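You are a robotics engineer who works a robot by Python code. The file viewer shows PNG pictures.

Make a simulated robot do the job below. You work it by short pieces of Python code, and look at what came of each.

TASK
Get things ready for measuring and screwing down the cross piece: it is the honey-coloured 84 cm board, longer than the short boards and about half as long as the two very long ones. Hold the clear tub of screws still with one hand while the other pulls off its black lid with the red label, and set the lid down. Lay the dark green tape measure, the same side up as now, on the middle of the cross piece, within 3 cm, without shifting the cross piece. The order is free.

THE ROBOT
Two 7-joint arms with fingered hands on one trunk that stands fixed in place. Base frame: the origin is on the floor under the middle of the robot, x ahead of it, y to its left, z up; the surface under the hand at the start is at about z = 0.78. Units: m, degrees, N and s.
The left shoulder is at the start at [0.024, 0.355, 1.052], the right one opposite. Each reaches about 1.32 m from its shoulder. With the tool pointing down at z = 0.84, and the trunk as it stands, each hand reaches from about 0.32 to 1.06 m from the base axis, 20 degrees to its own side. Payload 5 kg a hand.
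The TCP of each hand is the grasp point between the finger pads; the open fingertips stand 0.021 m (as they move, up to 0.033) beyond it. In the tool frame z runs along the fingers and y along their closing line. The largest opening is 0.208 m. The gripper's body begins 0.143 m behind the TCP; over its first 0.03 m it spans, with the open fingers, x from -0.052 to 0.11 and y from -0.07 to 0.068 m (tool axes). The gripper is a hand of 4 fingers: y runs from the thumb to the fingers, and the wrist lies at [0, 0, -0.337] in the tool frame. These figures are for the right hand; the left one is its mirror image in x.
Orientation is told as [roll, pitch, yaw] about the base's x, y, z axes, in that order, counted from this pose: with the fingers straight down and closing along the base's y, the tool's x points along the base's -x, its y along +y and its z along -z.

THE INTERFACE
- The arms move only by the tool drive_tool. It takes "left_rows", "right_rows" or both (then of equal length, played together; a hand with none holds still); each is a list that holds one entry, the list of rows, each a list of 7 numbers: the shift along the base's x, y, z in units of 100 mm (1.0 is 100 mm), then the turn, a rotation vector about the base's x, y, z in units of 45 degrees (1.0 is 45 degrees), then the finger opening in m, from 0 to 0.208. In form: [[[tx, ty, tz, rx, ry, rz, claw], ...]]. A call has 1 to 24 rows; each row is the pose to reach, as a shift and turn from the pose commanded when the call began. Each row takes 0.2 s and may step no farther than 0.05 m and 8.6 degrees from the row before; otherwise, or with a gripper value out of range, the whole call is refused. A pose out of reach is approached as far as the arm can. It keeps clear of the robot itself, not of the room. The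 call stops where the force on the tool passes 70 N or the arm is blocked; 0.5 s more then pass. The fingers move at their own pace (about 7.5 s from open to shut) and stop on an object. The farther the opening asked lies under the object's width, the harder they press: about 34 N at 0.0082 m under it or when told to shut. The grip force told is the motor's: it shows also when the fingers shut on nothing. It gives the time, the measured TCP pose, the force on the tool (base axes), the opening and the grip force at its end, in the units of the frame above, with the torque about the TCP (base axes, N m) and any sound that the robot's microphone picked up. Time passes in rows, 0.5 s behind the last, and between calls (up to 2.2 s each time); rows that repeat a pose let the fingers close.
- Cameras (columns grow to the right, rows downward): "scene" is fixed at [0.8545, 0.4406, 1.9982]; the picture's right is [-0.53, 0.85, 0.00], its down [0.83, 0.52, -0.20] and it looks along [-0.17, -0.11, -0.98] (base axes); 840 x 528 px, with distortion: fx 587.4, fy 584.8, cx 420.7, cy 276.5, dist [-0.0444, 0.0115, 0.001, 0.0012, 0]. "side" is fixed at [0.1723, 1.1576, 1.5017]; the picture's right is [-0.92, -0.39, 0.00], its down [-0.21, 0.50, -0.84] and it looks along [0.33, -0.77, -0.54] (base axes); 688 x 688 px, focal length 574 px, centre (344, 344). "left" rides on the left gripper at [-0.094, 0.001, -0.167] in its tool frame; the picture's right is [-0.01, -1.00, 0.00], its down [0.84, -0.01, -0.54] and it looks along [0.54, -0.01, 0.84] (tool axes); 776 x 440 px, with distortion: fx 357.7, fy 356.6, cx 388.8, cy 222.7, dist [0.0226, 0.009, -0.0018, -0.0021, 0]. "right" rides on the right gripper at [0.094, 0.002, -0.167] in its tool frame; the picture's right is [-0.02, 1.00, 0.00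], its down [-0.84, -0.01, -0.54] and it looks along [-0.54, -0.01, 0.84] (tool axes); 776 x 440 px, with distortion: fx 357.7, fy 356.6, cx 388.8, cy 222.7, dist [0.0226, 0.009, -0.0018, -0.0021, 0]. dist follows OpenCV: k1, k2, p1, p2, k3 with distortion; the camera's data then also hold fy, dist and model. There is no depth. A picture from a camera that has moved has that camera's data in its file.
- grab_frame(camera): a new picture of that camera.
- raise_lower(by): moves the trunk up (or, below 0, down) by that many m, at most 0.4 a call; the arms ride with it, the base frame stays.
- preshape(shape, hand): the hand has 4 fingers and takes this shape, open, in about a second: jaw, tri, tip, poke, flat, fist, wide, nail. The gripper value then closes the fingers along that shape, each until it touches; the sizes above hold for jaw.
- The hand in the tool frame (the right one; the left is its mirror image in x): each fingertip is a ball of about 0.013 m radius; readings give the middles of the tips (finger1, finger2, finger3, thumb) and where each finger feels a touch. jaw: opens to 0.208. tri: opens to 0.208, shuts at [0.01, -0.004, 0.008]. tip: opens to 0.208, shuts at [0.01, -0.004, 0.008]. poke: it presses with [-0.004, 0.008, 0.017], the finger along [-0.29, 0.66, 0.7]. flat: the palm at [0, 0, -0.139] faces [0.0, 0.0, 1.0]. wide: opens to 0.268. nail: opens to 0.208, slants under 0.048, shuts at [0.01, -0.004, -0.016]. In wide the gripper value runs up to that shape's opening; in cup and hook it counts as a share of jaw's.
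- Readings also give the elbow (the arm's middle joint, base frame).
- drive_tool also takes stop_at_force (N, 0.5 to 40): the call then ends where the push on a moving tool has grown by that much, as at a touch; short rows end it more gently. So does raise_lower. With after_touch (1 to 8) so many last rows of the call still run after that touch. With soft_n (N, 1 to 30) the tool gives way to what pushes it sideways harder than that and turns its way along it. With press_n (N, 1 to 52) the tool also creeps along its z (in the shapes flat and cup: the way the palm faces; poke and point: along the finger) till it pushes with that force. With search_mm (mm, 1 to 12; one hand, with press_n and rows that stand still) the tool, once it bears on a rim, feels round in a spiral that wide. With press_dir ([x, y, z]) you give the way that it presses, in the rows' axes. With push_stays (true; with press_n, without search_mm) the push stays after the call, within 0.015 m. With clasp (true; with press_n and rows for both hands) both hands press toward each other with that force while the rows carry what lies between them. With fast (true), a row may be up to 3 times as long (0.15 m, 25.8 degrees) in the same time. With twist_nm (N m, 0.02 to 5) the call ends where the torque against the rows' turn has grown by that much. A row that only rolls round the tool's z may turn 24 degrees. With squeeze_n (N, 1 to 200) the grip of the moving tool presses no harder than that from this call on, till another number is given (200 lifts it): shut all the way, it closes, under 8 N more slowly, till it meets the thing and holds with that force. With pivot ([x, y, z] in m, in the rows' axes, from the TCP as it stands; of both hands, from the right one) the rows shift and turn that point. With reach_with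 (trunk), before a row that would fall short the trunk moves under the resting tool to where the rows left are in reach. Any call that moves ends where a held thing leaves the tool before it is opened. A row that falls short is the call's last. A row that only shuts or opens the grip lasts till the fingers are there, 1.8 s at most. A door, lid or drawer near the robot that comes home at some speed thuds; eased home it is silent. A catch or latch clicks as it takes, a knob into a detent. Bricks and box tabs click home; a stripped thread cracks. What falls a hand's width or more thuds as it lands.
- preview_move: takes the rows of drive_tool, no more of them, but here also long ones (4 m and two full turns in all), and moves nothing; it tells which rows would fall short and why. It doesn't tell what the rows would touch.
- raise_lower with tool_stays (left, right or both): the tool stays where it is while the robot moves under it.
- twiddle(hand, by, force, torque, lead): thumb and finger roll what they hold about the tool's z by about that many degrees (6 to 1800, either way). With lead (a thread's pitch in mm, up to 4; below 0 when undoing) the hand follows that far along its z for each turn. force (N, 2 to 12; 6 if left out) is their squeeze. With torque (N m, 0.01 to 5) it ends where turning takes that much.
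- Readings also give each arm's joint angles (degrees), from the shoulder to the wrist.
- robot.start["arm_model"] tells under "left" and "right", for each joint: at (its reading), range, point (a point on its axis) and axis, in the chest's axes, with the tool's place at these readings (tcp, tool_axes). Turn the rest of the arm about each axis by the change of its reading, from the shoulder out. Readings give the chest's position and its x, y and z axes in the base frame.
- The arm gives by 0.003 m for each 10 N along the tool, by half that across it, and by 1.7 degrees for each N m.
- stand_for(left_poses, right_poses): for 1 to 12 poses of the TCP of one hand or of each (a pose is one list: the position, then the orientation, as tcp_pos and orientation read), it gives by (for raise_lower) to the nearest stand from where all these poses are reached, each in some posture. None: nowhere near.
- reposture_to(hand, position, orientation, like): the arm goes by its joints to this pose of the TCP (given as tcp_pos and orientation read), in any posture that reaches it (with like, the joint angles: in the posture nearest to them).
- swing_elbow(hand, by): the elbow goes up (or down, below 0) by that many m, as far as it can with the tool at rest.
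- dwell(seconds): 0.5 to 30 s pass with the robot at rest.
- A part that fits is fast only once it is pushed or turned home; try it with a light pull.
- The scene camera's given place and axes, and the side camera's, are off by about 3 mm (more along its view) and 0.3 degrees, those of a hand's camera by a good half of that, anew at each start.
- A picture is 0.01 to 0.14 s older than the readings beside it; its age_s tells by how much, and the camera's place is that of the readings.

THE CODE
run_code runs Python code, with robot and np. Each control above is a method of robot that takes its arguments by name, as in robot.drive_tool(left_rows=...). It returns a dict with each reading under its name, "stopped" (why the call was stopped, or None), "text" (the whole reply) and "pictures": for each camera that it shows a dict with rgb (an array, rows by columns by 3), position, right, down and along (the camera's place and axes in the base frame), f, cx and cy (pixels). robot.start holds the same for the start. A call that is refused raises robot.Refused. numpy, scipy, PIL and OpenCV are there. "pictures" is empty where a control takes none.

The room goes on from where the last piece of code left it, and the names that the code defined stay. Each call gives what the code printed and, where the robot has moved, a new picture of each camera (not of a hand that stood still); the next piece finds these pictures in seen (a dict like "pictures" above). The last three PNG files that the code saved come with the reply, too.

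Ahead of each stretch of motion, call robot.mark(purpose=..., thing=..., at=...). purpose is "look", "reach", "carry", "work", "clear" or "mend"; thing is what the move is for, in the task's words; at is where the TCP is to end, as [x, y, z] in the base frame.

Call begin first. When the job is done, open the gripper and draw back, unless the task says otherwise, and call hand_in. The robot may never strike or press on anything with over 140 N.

Request:
begin()

```text
The code runs in /workdir/runs/start0.
time: 0.0
left_tcp_pos: [0.421, 0.5285, 1.1222]
left_orientation: [0.0, 0.0, 26.1]
left_ft_force: [-1.6, -0.4, 0.0]
left_moment: [0.02, -0.01, 0.02]
left_gripper_width: 0.2078
left_finger_force: 0.1
left_shape: jaw
left_fingertips: [[-0.0298, 0.117, 0.008], [0.0291, 0.117, 0.0081], [0.029, -0.1175, 0.0076], [-0.0287, -0.1169, 0.0086]]
left_joint angles: [6.9, 124.3, 25.0, 114.5, -45.4, 99.6, -29.5]
left_elbow: [0.0272, 0.7686, 1.356]
right_tcp_pos: [0.6747, 0.0004, 1.1319]
right_orientation: [0.0, 0.0, 25.9]
right_ft_force: [0.5, 0.0, 0.2]
right_moment: [0.01, -0.04, 0.0]
right_gripper_width: 0.208
right_finger_force: 0.1
right_shape: jaw
right_fingertips: [[0.0293, 0.1155, 0.0087], [-0.029, 0.1165, 0.0085], [-0.0286, -0.1162, 0.0093], [0.0291, -0.1166, 0.0082]]
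right_joint angles: [121.9, 8.2, -87.1, 68.9, -63.1, 107.0, 129.7]
right_elbow: [0.4594, -0.3906, 1.316]
trunk travel left (down, up): [-0.43, 0.191]
chest position: [0.0045, 0.0009, 1.0524]
chest axes: [[0.9999, 0.0, -0.017], [0.0, 1.0, 0.0], [0.017, 0.0, 0.9999]]
at 0 s; pictures: scene, right, left, side
```

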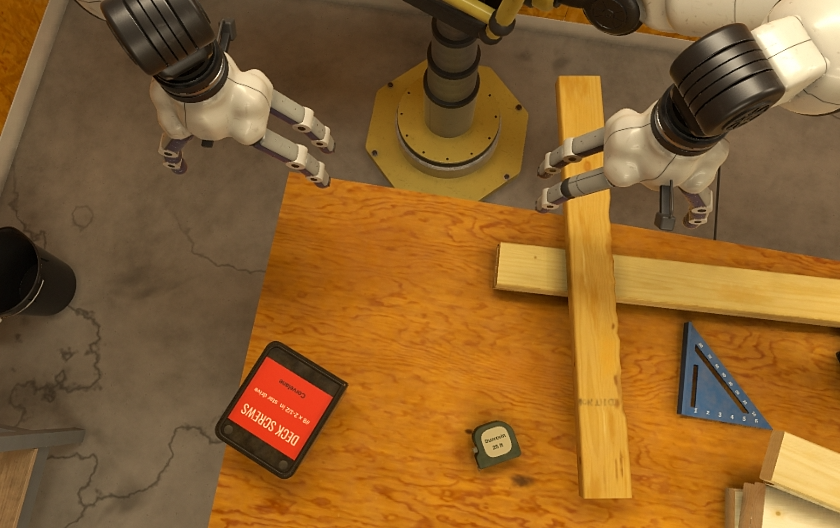

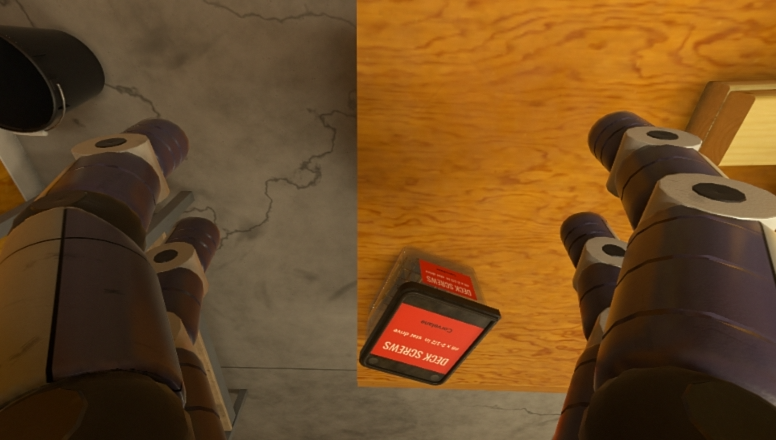

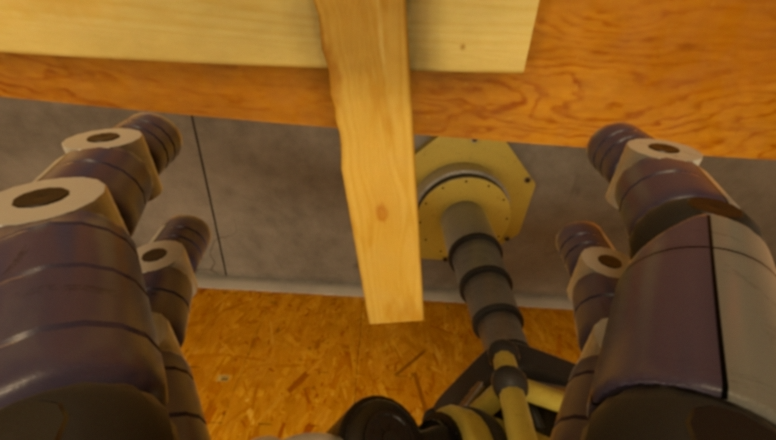

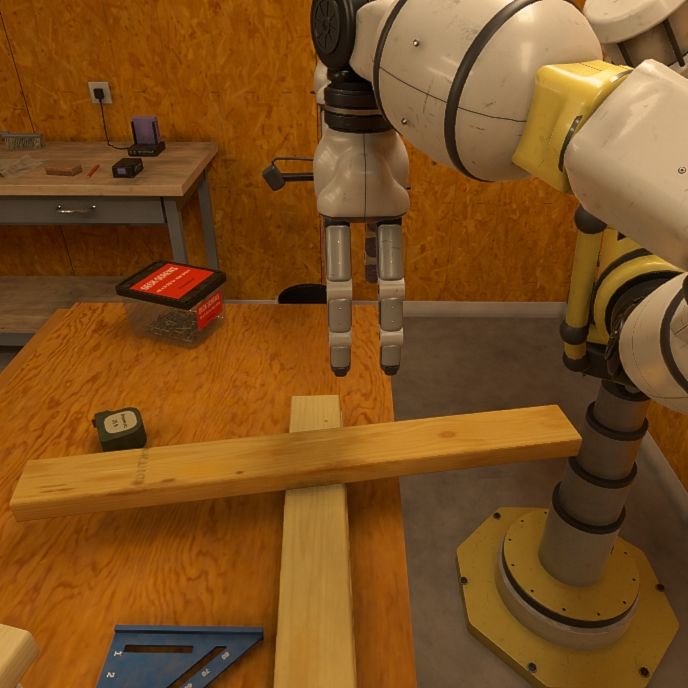

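```python
import cv2, os
from PIL import Image
S=robot.start
print(S.keys())
P=S['pictures']
for k,p in P.items():
    print(k,{a:(b if a!='rgb' else b.shape) for a,b in p.items()})
print(S['arm_model'])
def crop(p,box,s,name):
    im=Image.fromarray(p['rgb']).crop(box); im=im.resize((int(im.width*s),int(im.height*s)),Image.BICUBIC); im.save(name)
crop(P['scene'],(200,320,370,490),6,'a.png')
crop(P['side'],(100,245,245,360),7,'b.png')
crop(P['right'],(345,235,515,395),6,'c.png')
```

```text
dict_keys(['stopped', 'text', 'time', 'left_tcp_pos', 'left_orientation', 'left_ft_force', 'left_moment', 'left_gripper_width', 'left_finger_force', 'left_shape', 'left_fingertips', 'left_joint angles', 'left_elbow', 'right_tcp_pos', 'right_orientation', 'right_ft_force', 'right_moment', 'right_gripper_width', 'right_finger_force', 'right_shape', 'right_fingertips', 'right_joint angles', 'right_elbow', 'trunk travel left (down, up)', 'chest position', 'chest axes', 'pictures', 'arm_model'])
scene {'position': array([0.8545, 0.4406, 1.9982]), 'right': array([-0.5304,  0.8477,  0.    ]), 'down': array([ 0.8299,  0.5192, -0.2043]), 'along': array([-0.1732, -0.1084, -0.9789]), 'f': 587.4, 'cx': 420.7, 'cy': 276.5, 'fy': 584.8, 'dist': array([-0.0444,  0.0115,  0.001 ,  0.0012,  0.    ]), 'model': 'radial', 'age_s': 0.12, 'rgb': (528, 840, 3)}
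right {'position': array([ 0.589 , -0.041 ,  1.2983]), 'right': array([-0.4229,  0.9062,  0.0013]), 'down': array([0.7641, 0.3558, 0.5381]), 'along': array([ 0.4872,  0.2285, -0.8429]), 'f': 357.7, 'cx': 388.8, 'cy': 222.7, 'fy': 356.6, 'dist': array([ 0.0226,  0.009 , -0.0018, -0.0021,  0.    ]), 'model': 'radial', 'age_s': 0.128, 'rgb': (440, 776, 3)}
left {'position': array([0.5036, 0.5699, 1.2874]), 'right': array([ 0.4509, -0.8926, -0.0011]), 'down': array([-0.7515, -0.3804,  0.539 ]), 'along': array([-0.4816, -0.2422, -0.8423]), 'f': 357.7, 'cx': 388.8, 'cy': 222.7, 'fy': 356.6, 'dist': array([ 0.0226,  0.009 , -0.0018, -0.0021,  0.    ]), 'model': 'radial', 'age_s': 0.119, 'rgb': (440, 776, 3)}
side {'position': array([0.1723, 1.1576, 1.5017]), 'right': array([-0.919 , -0.3942,  0.    ]), 'down': array([-0.2137,  0.4981, -0.8404]), 'along': array([ 0.3313, -0.7723, -0.542 ]), 'f': 573.5, 'cx': 344.0, 'cy': 344.0, 'age_s': 0.116, 'rgb': (688, 688, 3)}
{'left': {'at': [6.87, 124.32, 24.98, 114.53, -45.35, 99.62, -29.48], 'range': [[-66.0, 170.0], [-23.0, 147.0], [-147.0, 147.0], [2.0, 144.0], [-164.0, 164.0], [-115.0, 115.0], [-172.0, 172.0]], 'point': [[0.02, 0.2686, 0.0], [0.02, 0.3553, 0.0], [0.0097, 0.4816, 0.0856], [0.0176, 0.7674, 0.3022], [0.1503, 0.7074, 0.3554], [0.409, 0.5285, 0.4134], [0.41, 0.5284, 0.3584]], 'axis': [[0.0, -1.0, 0.0], [0.9928, 0.0, 0.1196], [0.0674, -0.8259, -0.5598], [0.5088, 0.5111, -0.6928], [-0.8088, 0.5594, -0.1813], [0.5674, 0.8234, 0.0098], [-0.0174, 0.0001, 0.9998]], 'slides': [False, False, False, False, False, False, False], 'tcp': [0.4149, 0.5284, 0.0763], 'tool_axes': [[-0.899, -0.4376, -0.0156], [-0.4376, 0.8992, -0.0077], [0.0174, -0.0001, -0.9998]]}, 'right': {'at': [121.93, 8.23, -87.09, 68.86, -63.09, 107.04, 129.66], 'range':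 [[-66.0, 170.0], [-23.0, 147.0], [-147.0, 147.0], [2.0, 144.0], [-164.0, 164.0], [-115.0, 115.0], [-172.0, 172.0]], 'point': [[0.02, -0.2686, 0.0], [0.02, -0.3553, 0.0], [0.1484, -0.3772, 0.08], [0.4516, -0.3915, 0.2711], [0.5383, -0.2787, 0.3328], [0.6634, -0.0004, 0.4286], [0.6643, -0.0004, 0.3736]], 'axis': [[0.0, -1.0, 0.0], [0.5289, 0.0, -0.8487], [0.84, -0.1432, 0.5234], [-0.5344, -0.0502, 0.8438], [0.3911, 0.8703, 0.2994], [-0.91, 0.4142, -0.0154], [0.0168, -0.0003, -0.9999]], 'slides': [False, False, False, False, False, False, False], 'tcp': [0.6691, -0.0004, 0.0915], 'tool_axes': [[-0.8997, -0.4363, -0.015], [-0.4362, 0.8998, -0.0075], [0.0168, -0.0003, -0.9999]]}}
at 0 s; pictures: a.png, b.png, c.png
```

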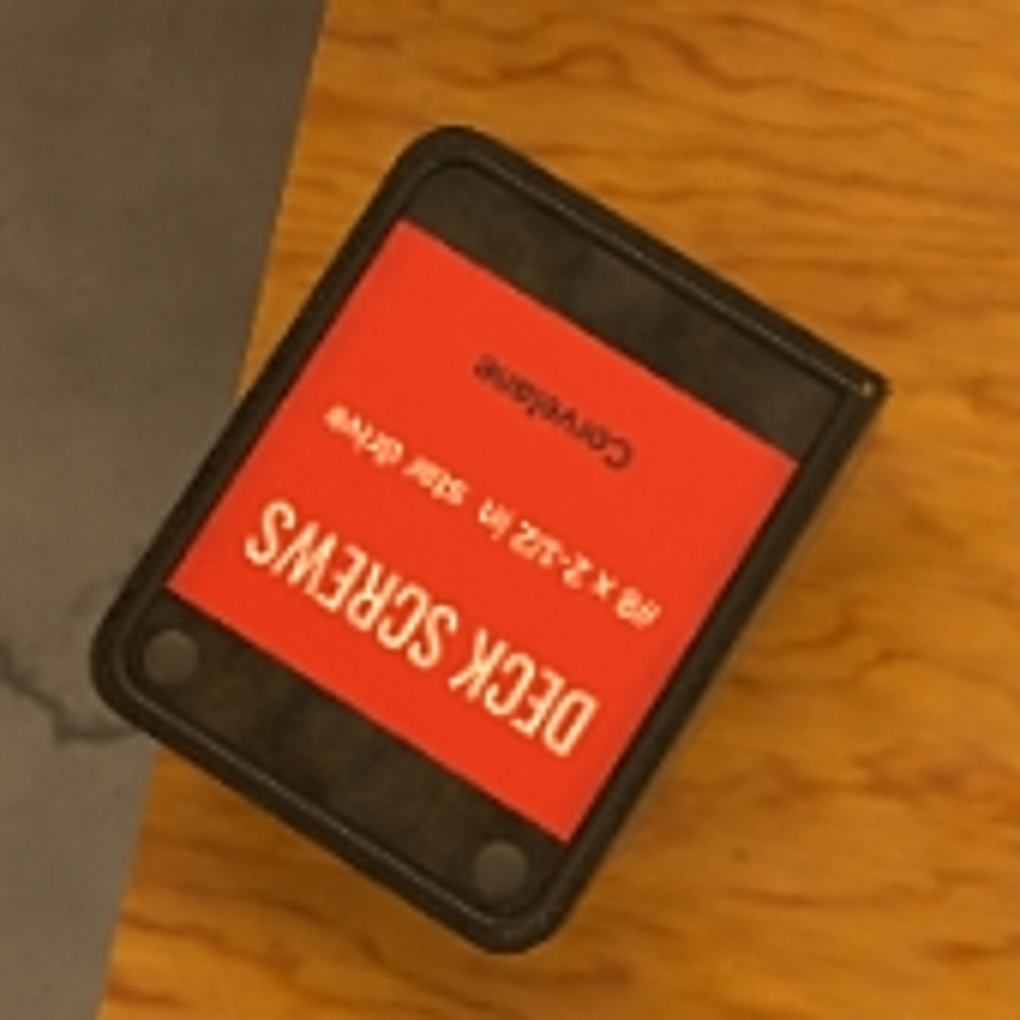

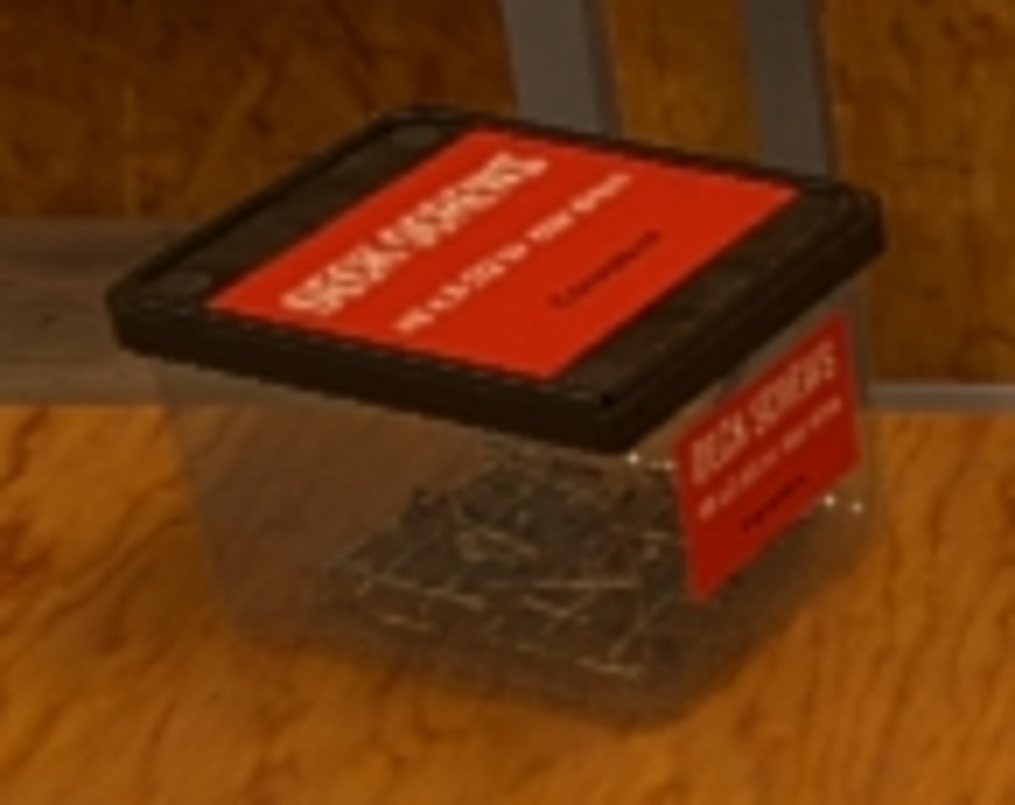

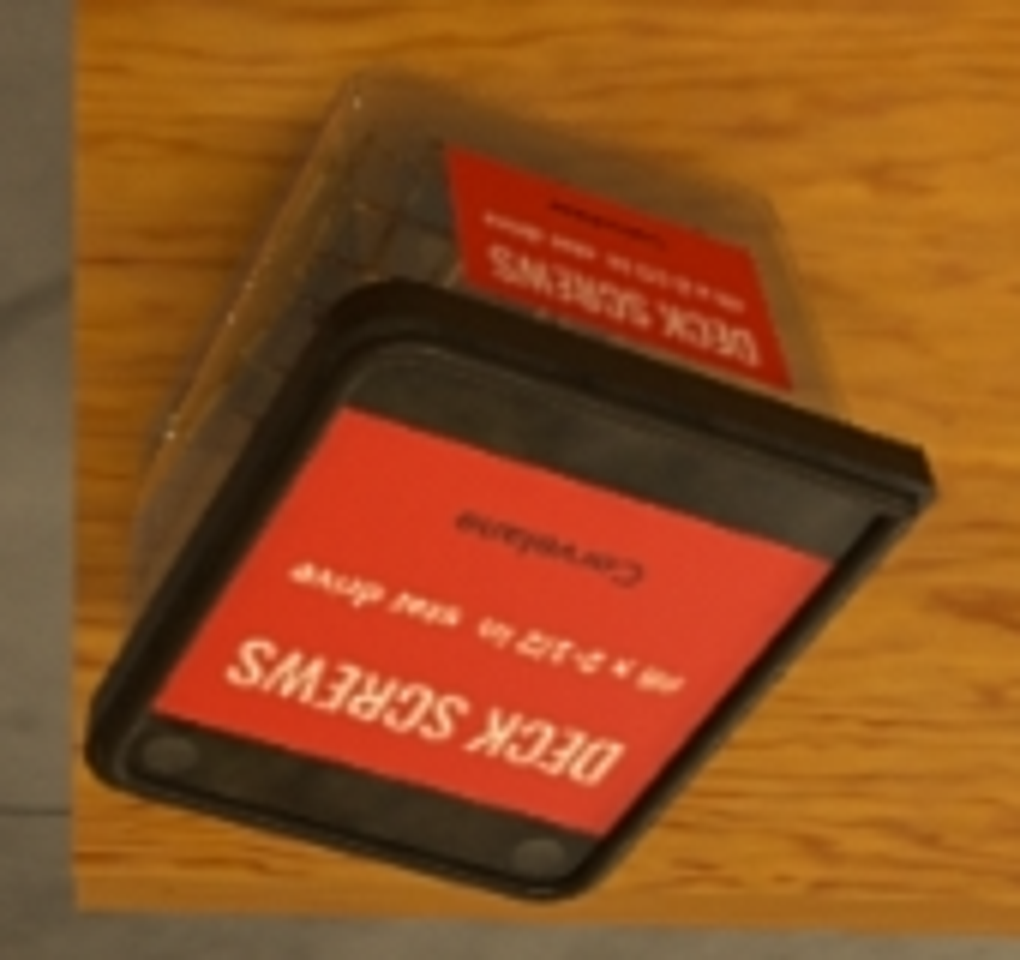

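```python
def ray(p,uv):
    K=np.array([[p['f'],0,p['cx']],[0,p.get('fy',p['f']),p['cy']],[0,0,1.]])
    d=np.array(p.get('dist',np.zeros(5)),float)
    n=cv2.undistortPoints(np.array([[uv]],float),K,d)[0,0]
    v=n[0]*np.array(p['right'])+n[1]*np.array(p['down'])+np.array(p['along'])
    return np.array(p['position']),v/np.linalg.norm(v)
def onz(p,uv,z):
    o,v=ray(p,uv); return o+v*(z-o[2])/v[2]
def tri(obs):
    A=np.zeros((3,3));b=np.zeros(3);R=[]
    for p,uv in obs:
        o,v=ray(p,uv);M=np.eye(3)-np.outer(v,v);A+=M;b+=M@o;R.append((o,M))
    x=np.linalg.solve(A,b)
    return x,[round(float(np.linalg.norm(M@(x-o))),4) for o,M in R]
def proj(p,X):
    X=np.atleast_2d(np.array(X,float))
    R=np.array([p['right'],p['down'],p['along']]);c=(X-np.array(p['position']))@R.T
    K=np.array([[p['f'],0,p['cx']],[0,p.get('fy',p['f']),p['cy']],[0,0,1.]])
    d=np.array(p.get('dist',np.zeros(5)),float)
    return cv2.projectPoints(c,np.zeros(3),np.zeros(3),K,d)[0][:,0]
def un(box,s,uv): return (box[0]+(uv[0]+.5)/s-.5, box[1]+(uv[1]+.5)/s-.5)
np.set_printoptions(precision=4,suppress=True)
A=lambda uv:(P['scene'],un((200,320),6,uv))
B=lambda uv:(P['side'],un((100,245),7,uv))
C=lambda uv:(P['right'],un((345,235),6,uv))
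L=[]
for a,b,c in [((402,219),(800,190),(343,405)),((798,464),(545,378),(833,563)),((568,843),(205,304),(600,836)),((166,587),(475,130),(153,711))]:
    x,e=tri([A(a),B(b),C(c)]);print(x,e,tri([A(a),B(b)])[0],tri([A(a),C(c)])[0]);L.append(x)
L=np.array(L);print(L.mean(0),[np.linalg.norm(L[i]-L[i-1]) for i in range(4)])
# side label
print(tri([B((860,462)),C((445,143))]),tri([B((697,603)),C((750,250))]))
crop(P['scene'],(455,405,535,485),10,'a.png')
crop(P['side'],(80,390,160,465),10,'b.png')
crop(P['scene'],(480,60,700,520),2.3,'c.png')
```

```text
[0.9406 0.1497 0.906 ] [0.0076, 0.0054, 0.0054] [0.9376 0.1572 0.9148] [0.9446 0.1516 0.8942]
[0.9372 0.295  0.9066] [0.0079, 0.0058, 0.0055] [0.9339 0.301  0.9155] [0.9413 0.2993 0.8951]
[1.0673 0.2979 0.9069] [0.0085, 0.0061, 0.0059] [1.0624 0.3044 0.9167] [1.0729 0.302  0.8955]
[1.0713 0.1534 0.9061] [0.0067, 0.0051, 0.0051] [1.0674 0.1605 0.9148] [1.0756 0.1548 0.8964]
[1.0041 0.224  0.9064] [np.float64(0.1307880401741951), np.float64(0.1453039784967238), np.float64(0.13009079464662662), np.float64(0.14450869012534467)]
(array([0.9131, 0.1667, 0.8196]), [0.003, 0.003]) (array([0.9103, 0.2663, 0.8197]), [0.0026, 0.0026])
at 0 s; pictures: a.png, b.png, c.png
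```

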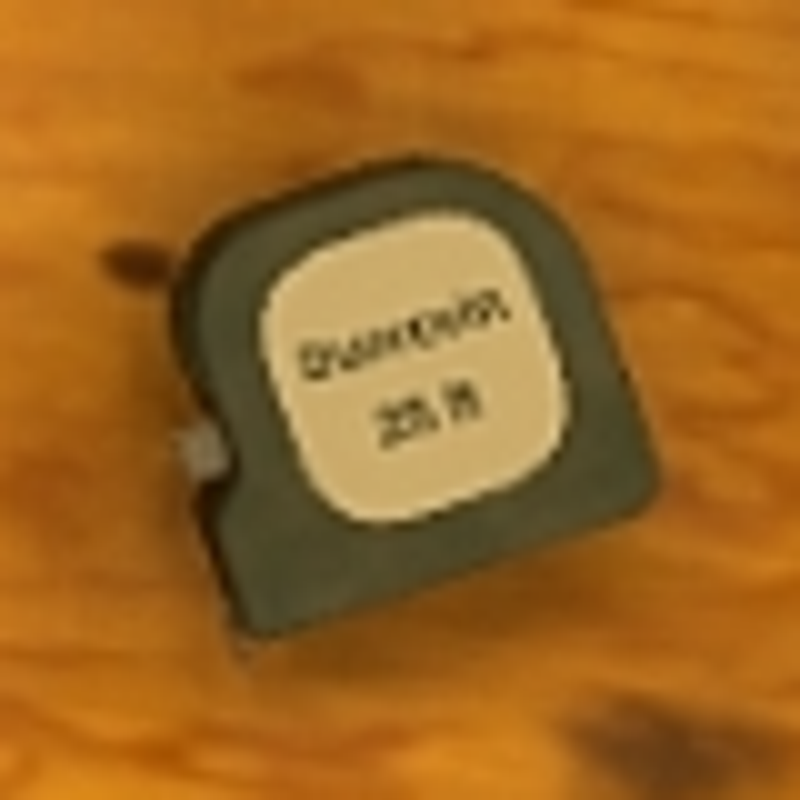

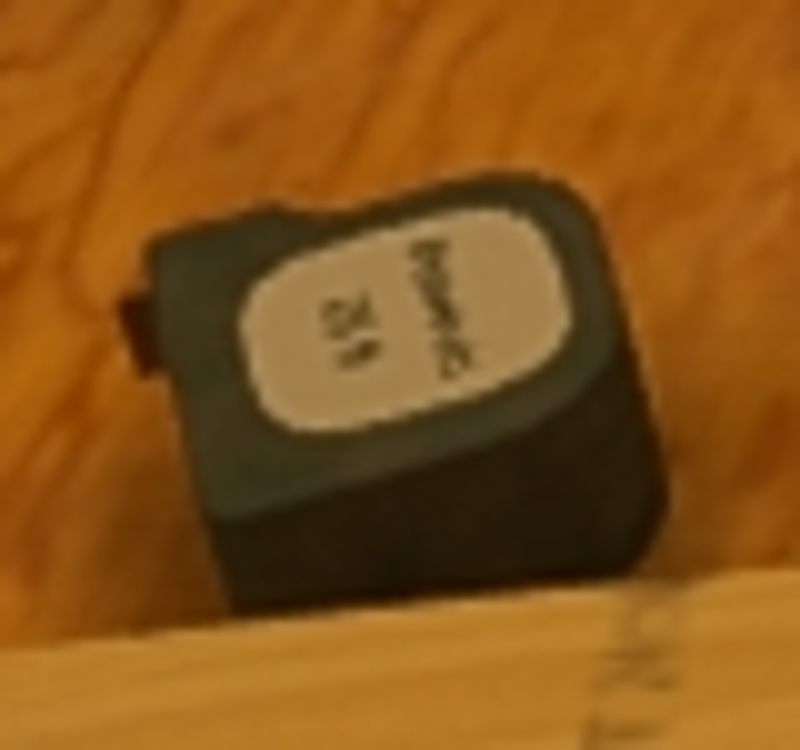

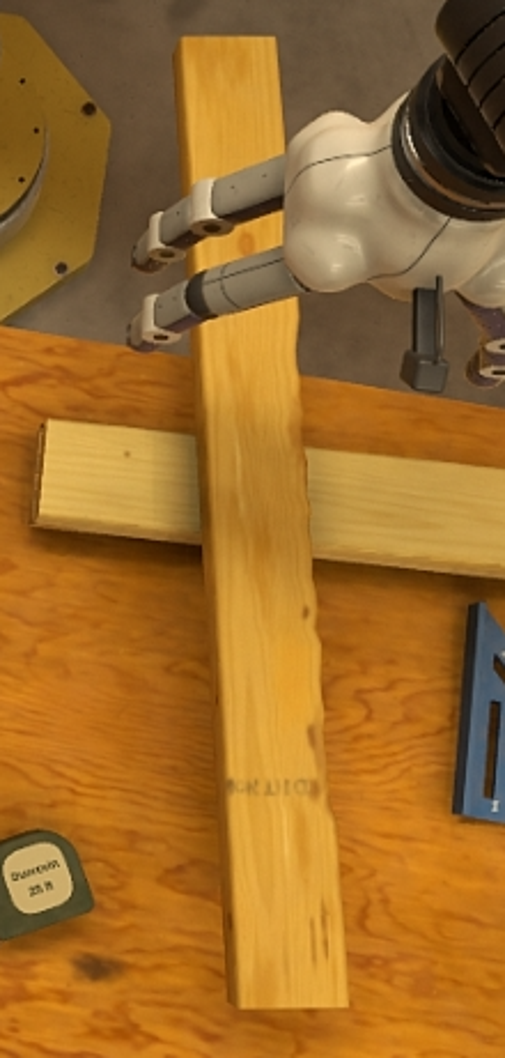

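```python
def tiles(items,name,r=20,s=8,cols=4):
    n=len(items);rows=(n+cols-1)//cols
    W=2*r*s
    out=Image.new('RGB',(cols*W,rows*W))
    from PIL import ImageDraw
    for i,(p,(u,v)) in enumerate(items):
        u=int(round(u));v=int(round(v))
        im=Image.fromarray(p['rgb']).crop((u-r,v-r,u+r,v+r)).resize((W,W),Image.BICUBIC)
        d=ImageDraw.Draw(im)
        c=(r+.5)*s
        d.line([(c-6,c),(c+6,c)],fill=(0,255,255));d.line([(c,c-6),(c,c+6)],fill=(0,255,255))
        d.text((3,3),f"{i}:{u},{v}",fill=(255,255,255))
        d.rectangle([0,0,W-1,W-1],outline=(0,0,0))
        out.paste(im,((i%cols)*W,(i//cols)*W))
    out.save(name)
sc,sd,lf,rt=P['scene'],P['side'],P['left'],P['right']
tiles([(sc,(559,76)),(sc,(600,76)),(sc,(631,498)),(sc,(583,498)),
(sd,(557,405)),(sd,(582,437)),(sd,(10,503)),(sd,(27,461)),
(lf,(423,320)),(lf,(370,323)),(sc,(587,166)),(sd,(447,434))],'a.png')
tiles([(sc,(500,242)),(sd,(339,395)),(lf,(524,71)),(rt,(727,91)),
(sc,(535,257)),(sd,(326,420)),(lf,(463,47)),(lf,(381,213)),
(sc,(496,287)),(sd,(292,396)),(sc,(289,172)),(sd,(392,304))],'b.png')
```

```text
at 0 s; pictures: a.png, b.png
```

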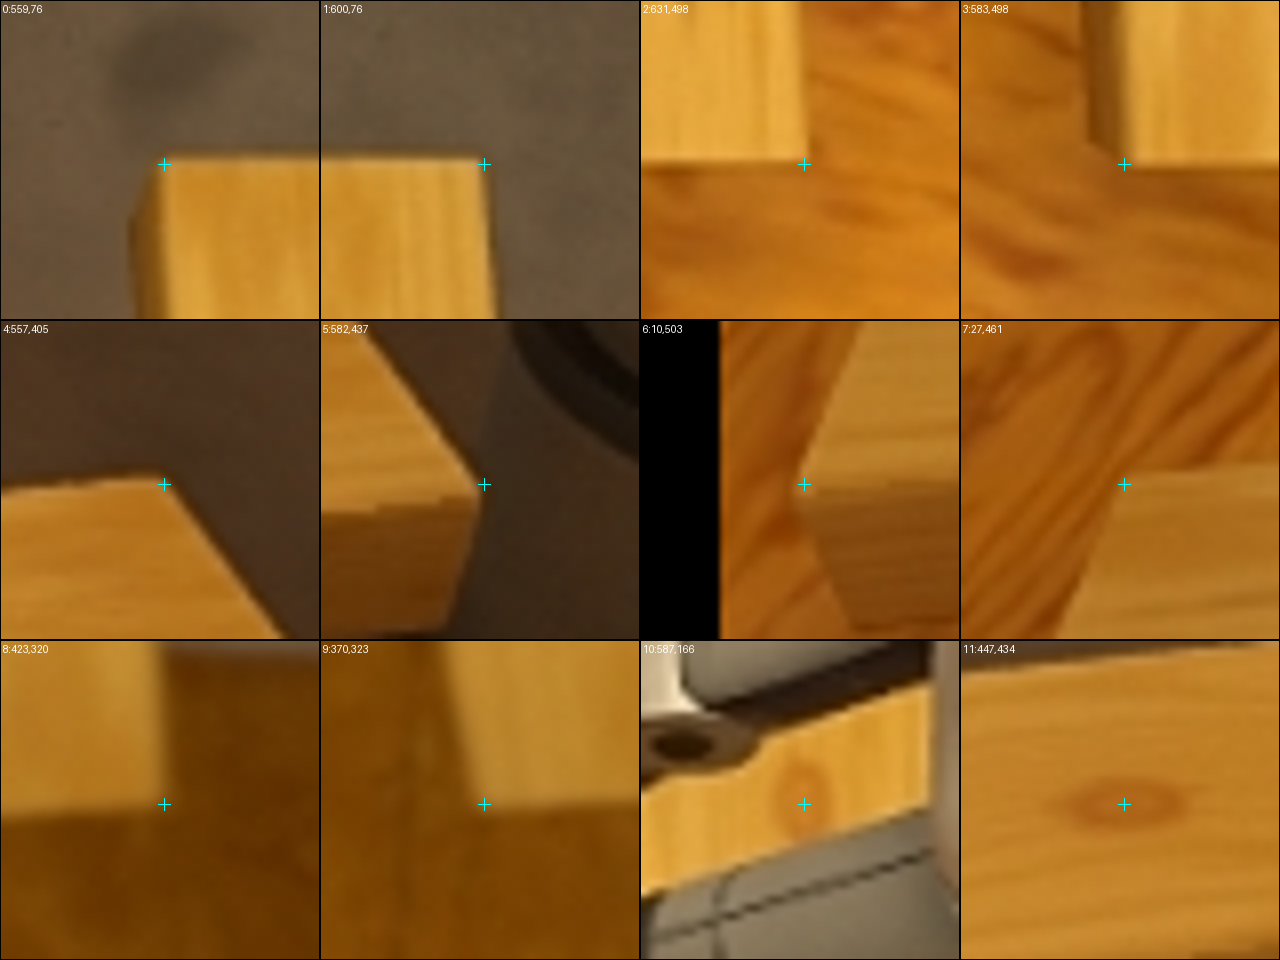

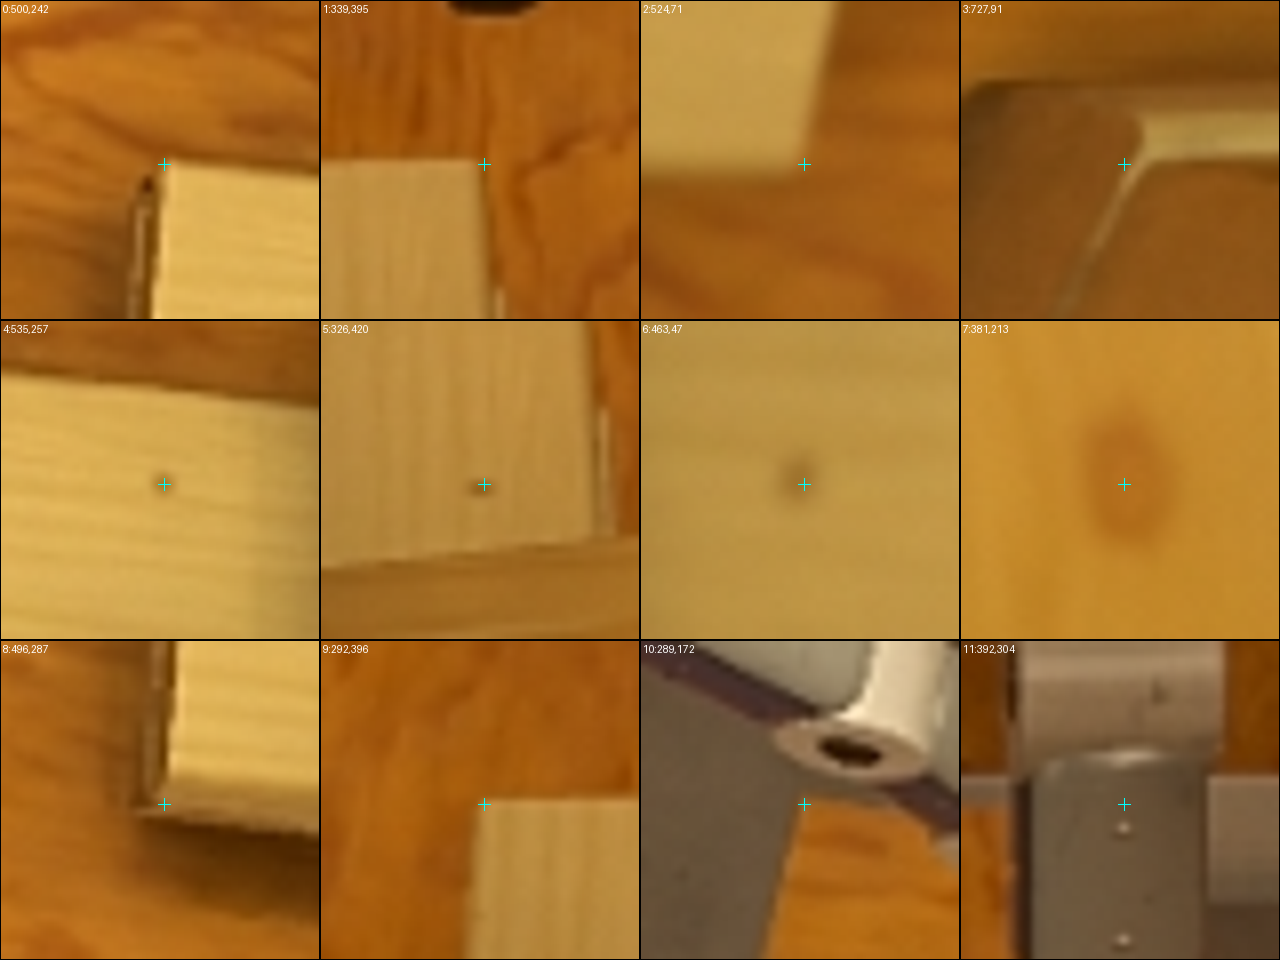

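```python
from scipy.optimize import least_squares
from scipy.spatial.transform import Rotation as Ro
pts={}
for i,(a,b,c) in enumerate([((402,219),(800,190),(343,405)),((798,464),(545,378),(833,563)),((568,843),(205,304),(600,836)),((166,587),(475,130),(153,711))]):
    pts['L%d'%i]=[('scene',A(a)[1]),('side',B(b)[1]),('right',C(c)[1])]
pts['SL0']=[('side',B((860,462))[1]),('right',C((445,143))[1])]
pts['SL1']=[('side',B((697,603))[1]),('right',C((750,250))[1])]
pts['dot0']=[('scene',A((170,657))[1]),('right',C((170,749))[1])]
pts['dot1']=[('scene',A((502,868))[1]),('right',C((540,856))[1])]
pts['c0']=[('scene',(558.5,75.2)),('side',(556.5,404)),('left',(423.3,320.6))]
pts['c1']=[('scene',(600,75.4)),('side',(581.7,438.3)),('left',(369.8,324))]
pts['c2']=[('scene',(631.6,497.6)),('side',(9,504.3))]
pts['c3']=[('scene',(583,498.2)),('side',(26.5,459.6))]
pts['knot']=[('scene',(586.9,165.8)),('side',(447.3,434)),('left',(381.5,213))]
pts['k2']=[('scene',(534.8,256.9)),('side',(325.6,420.4)),('left',(462.1,46.6))]
pts['lb0']=[('scene',(500.3,241.4)),('side',(338.4,394.4)),('left',(523.5,72.4))]
pts['tape']=[('scene',un((455,405),10,(413,366))),('side',un((80,390),10,(406,320)))]
cams=['scene','side','left','right']
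def adj(p,d):
    q=dict(p);R=Ro.from_rotvec(d[3:]).as_matrix()
    q['position']=np.array(p['position'])+d[:3]
    for k in('right','down','along'):q[k]=R@np.array(p[k])
    return q
names=list(pts)
X0=np.array([tri([(P[c],uv) for c,uv in pts[n]])[0] for n in names])
def res(v):
    D=v[:24].reshape(4,6);X=v[24:].reshape(-1,3);r=[]
    Q={c:adj(P[c],D[i]) for i,c in enumerate(cams)}
    for i,c in enumerate(cams):
        k=1 if i<2 else .55
        r+=list(D[i,:3]/(0.003*k))+list(D[i,3:]/np.radians(.3*k))
    for n,x in zip(names,X):
        for c,uv in pts[n]: r+=list((proj(Q[c],x)[0]-uv)/.5)
    g=dict(zip(names,X))
    zs=np.array([g[k][2] for k in('c0','c1','c2','c3','knot')]);r+=list((zs-zs.mean())/.002)
    return np.array(r)
so=least_squares(res,np.r_[np.zeros(24),X0.ravel()])
D=so.x[:24].reshape(4,6);X=so.x[24:].reshape(-1,3)
print(so.cost);print(D[:,:3],np.degrees(D[:,3:]))
G=dict(zip(names,X))
for n,a,b in zip(names,X,X0):print(n,a,b)
Q={c:adj(P[c],D[i]) for i,c in enumerate(cams)}
print(np.mean([G['c%d'%i] for i in range(4)],0),np.linalg.norm(G['c0']-G['c3']),np.linalg.norm(G['c1']-G['c2']),np.linalg.norm(G['c0']-G['c1']))
```

```text
8.740122313966216
[[-0.0004 -0.0027 -0.001 ]
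 [-0.0018  0.0009  0.0001]
 [ 0.0008  0.0002 -0.0005]
 [-0.0002  0.0003  0.0008]] [[-0.3697 -0.0067 -0.0926]
 [ 0.1871  0.1252  0.0244]
 [ 0.0599 -0.0883  0.0101]
 [ 0.0565 -0.0499  0.0375]]
L0 [0.9407 0.1466 0.9035] [0.9406 0.1497 0.906 ]
L1 [0.9371 0.2921 0.9043] [0.9372 0.295  0.9066]
L2 [1.0674 0.2951 0.9045] [1.0673 0.2979 0.9069]
L3 [1.0714 0.1503 0.9039] [1.0713 0.1534 0.9061]
SL0 [0.9136 0.1689 0.8153] [0.9131 0.1667 0.8196]
SL1 [0.9105 0.269  0.8161] [0.9103 0.2663 0.8197]
dot0 [1.0877 0.1626 0.9021] [1.0925 0.1675 0.8938]
dot1 [1.0842 0.2834 0.9042] [1.0891 0.2896 0.896 ]
c0 [0.139  0.3244 0.8912] [0.144  0.3313 0.9004]
c1 [0.0938 0.3976 0.8918] [0.0991 0.4035 0.9008]
c2 [0.8035 0.8451 0.8903] [0.8013 0.8488 0.9009]
c3 [0.8512 0.7721 0.8902] [0.8485 0.7762 0.9007]
knot [0.2885 0.4718 0.8922] [0.2915 0.4768 0.9019]
k2 [0.4967 0.4774 0.8543] [0.497  0.4824 0.8646]
lb0 [0.5056 0.4018 0.8542] [0.5057 0.4084 0.8651]
tape [0.8467 0.5962 0.8266] [0.8442 0.6023 0.8382]
[0.4719 0.5848 0.8909] 0.841187546216452 0.8389814512815973 0.0860095229592278
at 0 s; pictures: none, as the robot has not moved
```

```python
from PIL import ImageDraw
def rect(p,x0,x1,y0,y1,z,ppm,name=None,grid=0.02):
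    # image: right = +x, up = +y
    W=int((x1-x0)*ppm);H=int((y1-y0)*ppm)
    xs=x0+(np.arange(W)+.5)/ppm;ys=y1-(np.arange(H)+.5)/ppm
    XX,YY=np.meshgrid(xs,ys)
    uv=proj(p,np.c_[XX.ravel(),YY.ravel(),np.full(XX.size,z)]).reshape(H,W,2).astype(np.float32)
    im=Image.fromarray(cv2.remap(p['rgb'],uv[...,0],uv[...,1],cv2.INTER_CUBIC))
    d=ImageDraw.Draw(im,'RGBA')
    for x in np.arange(np.ceil(x0/grid)*grid,x1,grid):
        d.line([((x-x0)*ppm,0),((x-x0)*ppm,H)],fill=(0,255,255,70));d.text(((x-x0)*ppm+2,2),'%.2f'%x)
    for y in np.arange(np.ceil(y0/grid)*grid,y1,grid):
        d.line([(0,(y1-y)*ppm),(W,(y1-y)*ppm)],fill=(0,255,255,70));d.text((2,(y1-y)*ppm+2),'%.2f'%y)
    if name: im.save(name)
    return im
rect(Q['scene'],.87,1.14,.10,.35,.907,3500,'a.png')
rect(Q['scene'],.77,.93,.52,.68,.827,5000,'b.png')
rect(Q['scene'],0,1.4,-.3,1.2,.779,700,'c.png',grid=.1)
for uv in [(655,728),(245,640),(880,535)]:
    print(onz(Q['side'],B(uv)[1],.779))
for uv in [(365,70),(775,195),(150,460),(130,580)]:
    print(onz(Q['right'],C(uv)[1],.779))
# lid square corner top and bottom
print(tri([(Q['scene'],A((888,385))[1]),(Q['side'],B((622,410))[1]),(Q['right'],C((936,492))[1])]))
print(tri([(Q['side'],B((622,455))[1]),(Q['right'],C((921,447))[1])]))
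```

```text
[0.9173 0.2911 0.779 ]
[1.0763 0.3011 0.779 ]
[0.9181 0.1575 0.779 ]
[0.9232 0.1497 0.779 ]
[0.9126 0.2877 0.779 ]
[1.1026 0.1571 0.779 ]
[1.1611 0.1747 0.779 ]
(array([0.9021, 0.3014, 0.905 ]), [0.0018, 0.0016, 0.0006])
(array([0.9027, 0.3012, 0.8893]), [0.0006, 0.0006])
at 0 s; pictures: a.png, b.png, c.png
```

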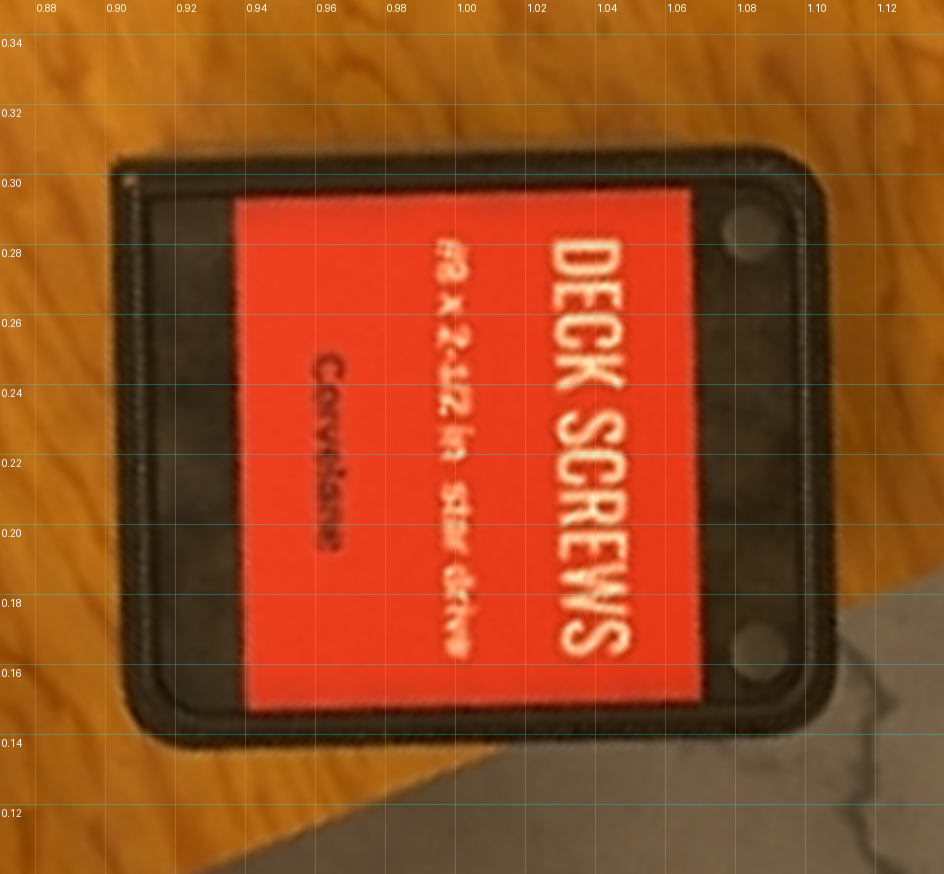

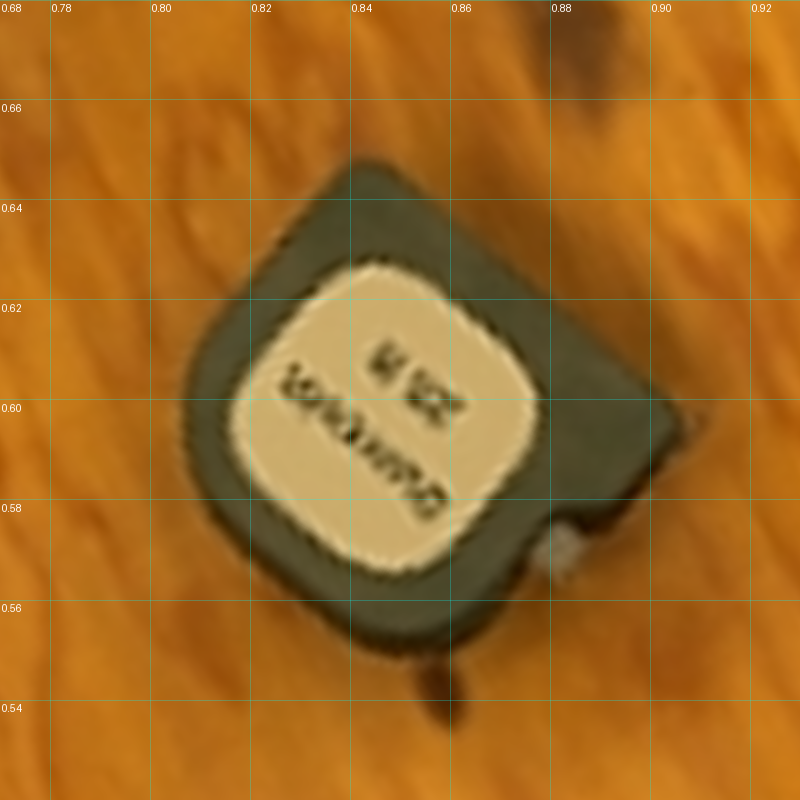

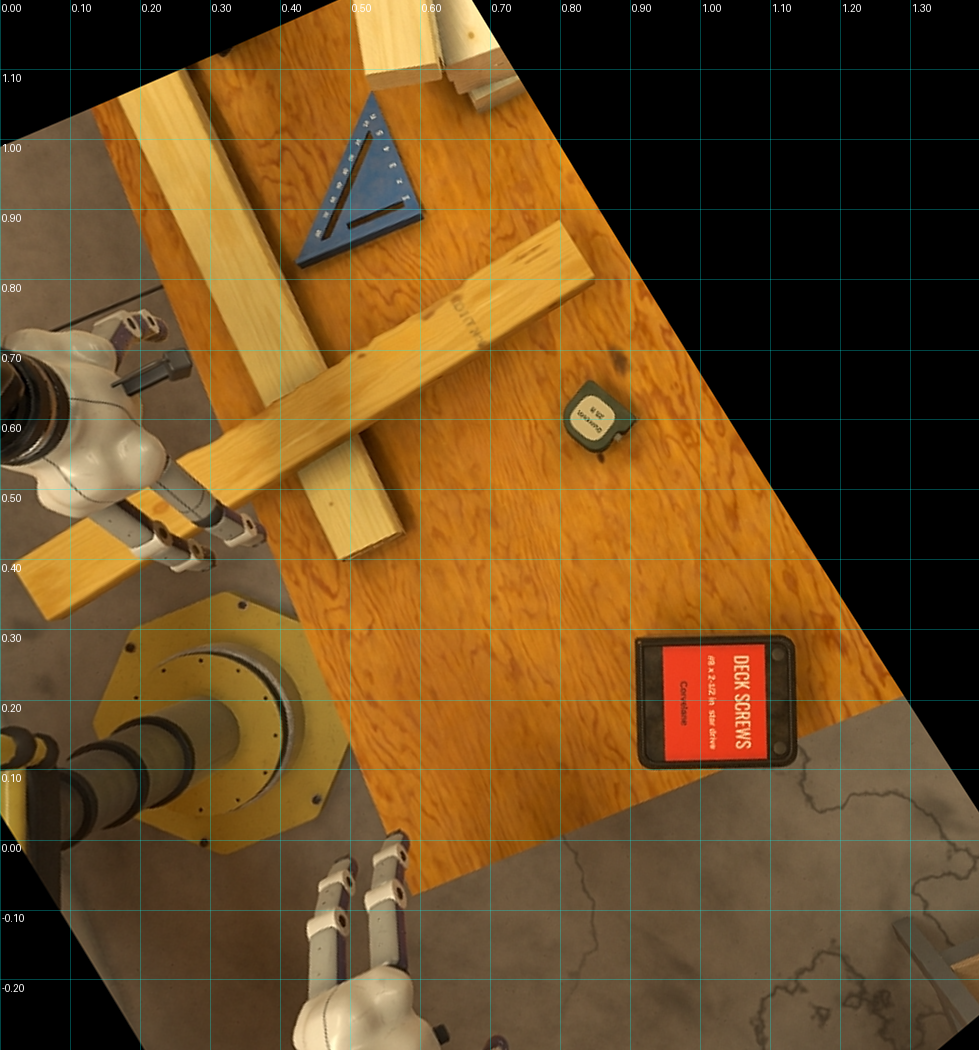

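```python
R0=np.array([[-1,0,0],[0,1,0],[0,0,-1.]])
def Rm(o): return Ro.from_euler('xyz',o,degrees=True).as_matrix()@R0
def ori(R): return Ro.from_matrix(R@R0.T).as_euler('xyz',degrees=True)
Rr=Rm(S['right_orientation']);tr=np.array(S['right_tcp_pos'])
def toolpt(uv,x):
    o,v=ray(rt,uv);o=Rr.T@(o-tr);v=Rr.T@v
    return o+v*(x-o[0])/v[0]
for w in (.013,.015,.017):
    print(w,[toolpt(uv,.029+w) for uv in [(662,135),(719,192),(111,143)]],[toolpt(uv,-.029+w) for uv in [(614,249),(165,256)]])
crop(sc,(130,30,350,200),5,'a.png')
crop(sc,(520,70,740,240),5,'b.png')
crop(sd,(250,60,430,390),3.5,'c.png')
for name,l,r in [('lid vert',[[1.004,.222,.91,0,0,1.3]],None),('lid vert .98',[[.98,.222,.91,0,0,1.3]],None),('lid tilt5',[[1.004,.222,.91,0,-5,1.3]],None),('lid tilt8',[[1.004,.222,.91,0,-8,1.3]],None),
  ('tape',[[.85,.597,.81,0,0,-40]],None),('tape',[[.85,.597,.81,0,0,50]],None),
  ('hold A',None,[[.94,.22,.84,0,-70,1.3]]),('hold B',None,[[1.0,.17,.83,0,-90,91.3]])]:
    kw={}
    if l:kw['left_poses']=l
    if r:kw['right_poses']=r
    print(name,robot.stand_for(**kw)['text'])
print(Rm([0,-70,0]))
```

```text
0.013 [array([ 0.042 ,  0.1152, -0.0173]), array([ 0.042 ,  0.0994, -0.0687]), array([ 0.042 , -0.1181, -0.0174])] [array([-0.016 ,  0.1127, -0.0202]), array([-0.016 , -0.1144, -0.021 ])]
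0.015 [array([ 0.044 ,  0.1109, -0.0229]), array([ 0.044 ,  0.0956, -0.0723]), array([ 0.044 , -0.1137, -0.023 ])] [array([-0.014 ,  0.1107, -0.0228]), array([-0.014 , -0.1124, -0.0236])]
0.017 [array([ 0.046 ,  0.1066, -0.0285]), array([ 0.046 ,  0.0919, -0.076 ]), array([ 0.046 , -0.1092, -0.0286])] [array([-0.012 ,  0.1087, -0.0254]), array([-0.012 , -0.1103, -0.0262])]
lid vert by: None
lid vert .98 by: None
lid tilt5 by: None
lid tilt8 by: None
tape by: 0.0
tape by: 0.0
hold A by: -0.1
hold B by: -0.4
[[-0.342   0.      0.9397]
 [ 0.      1.      0.    ]
 [-0.9397  0.     -0.342 ]]
at 0 s; pictures: scene, side, a.png, b.png, c.png
```

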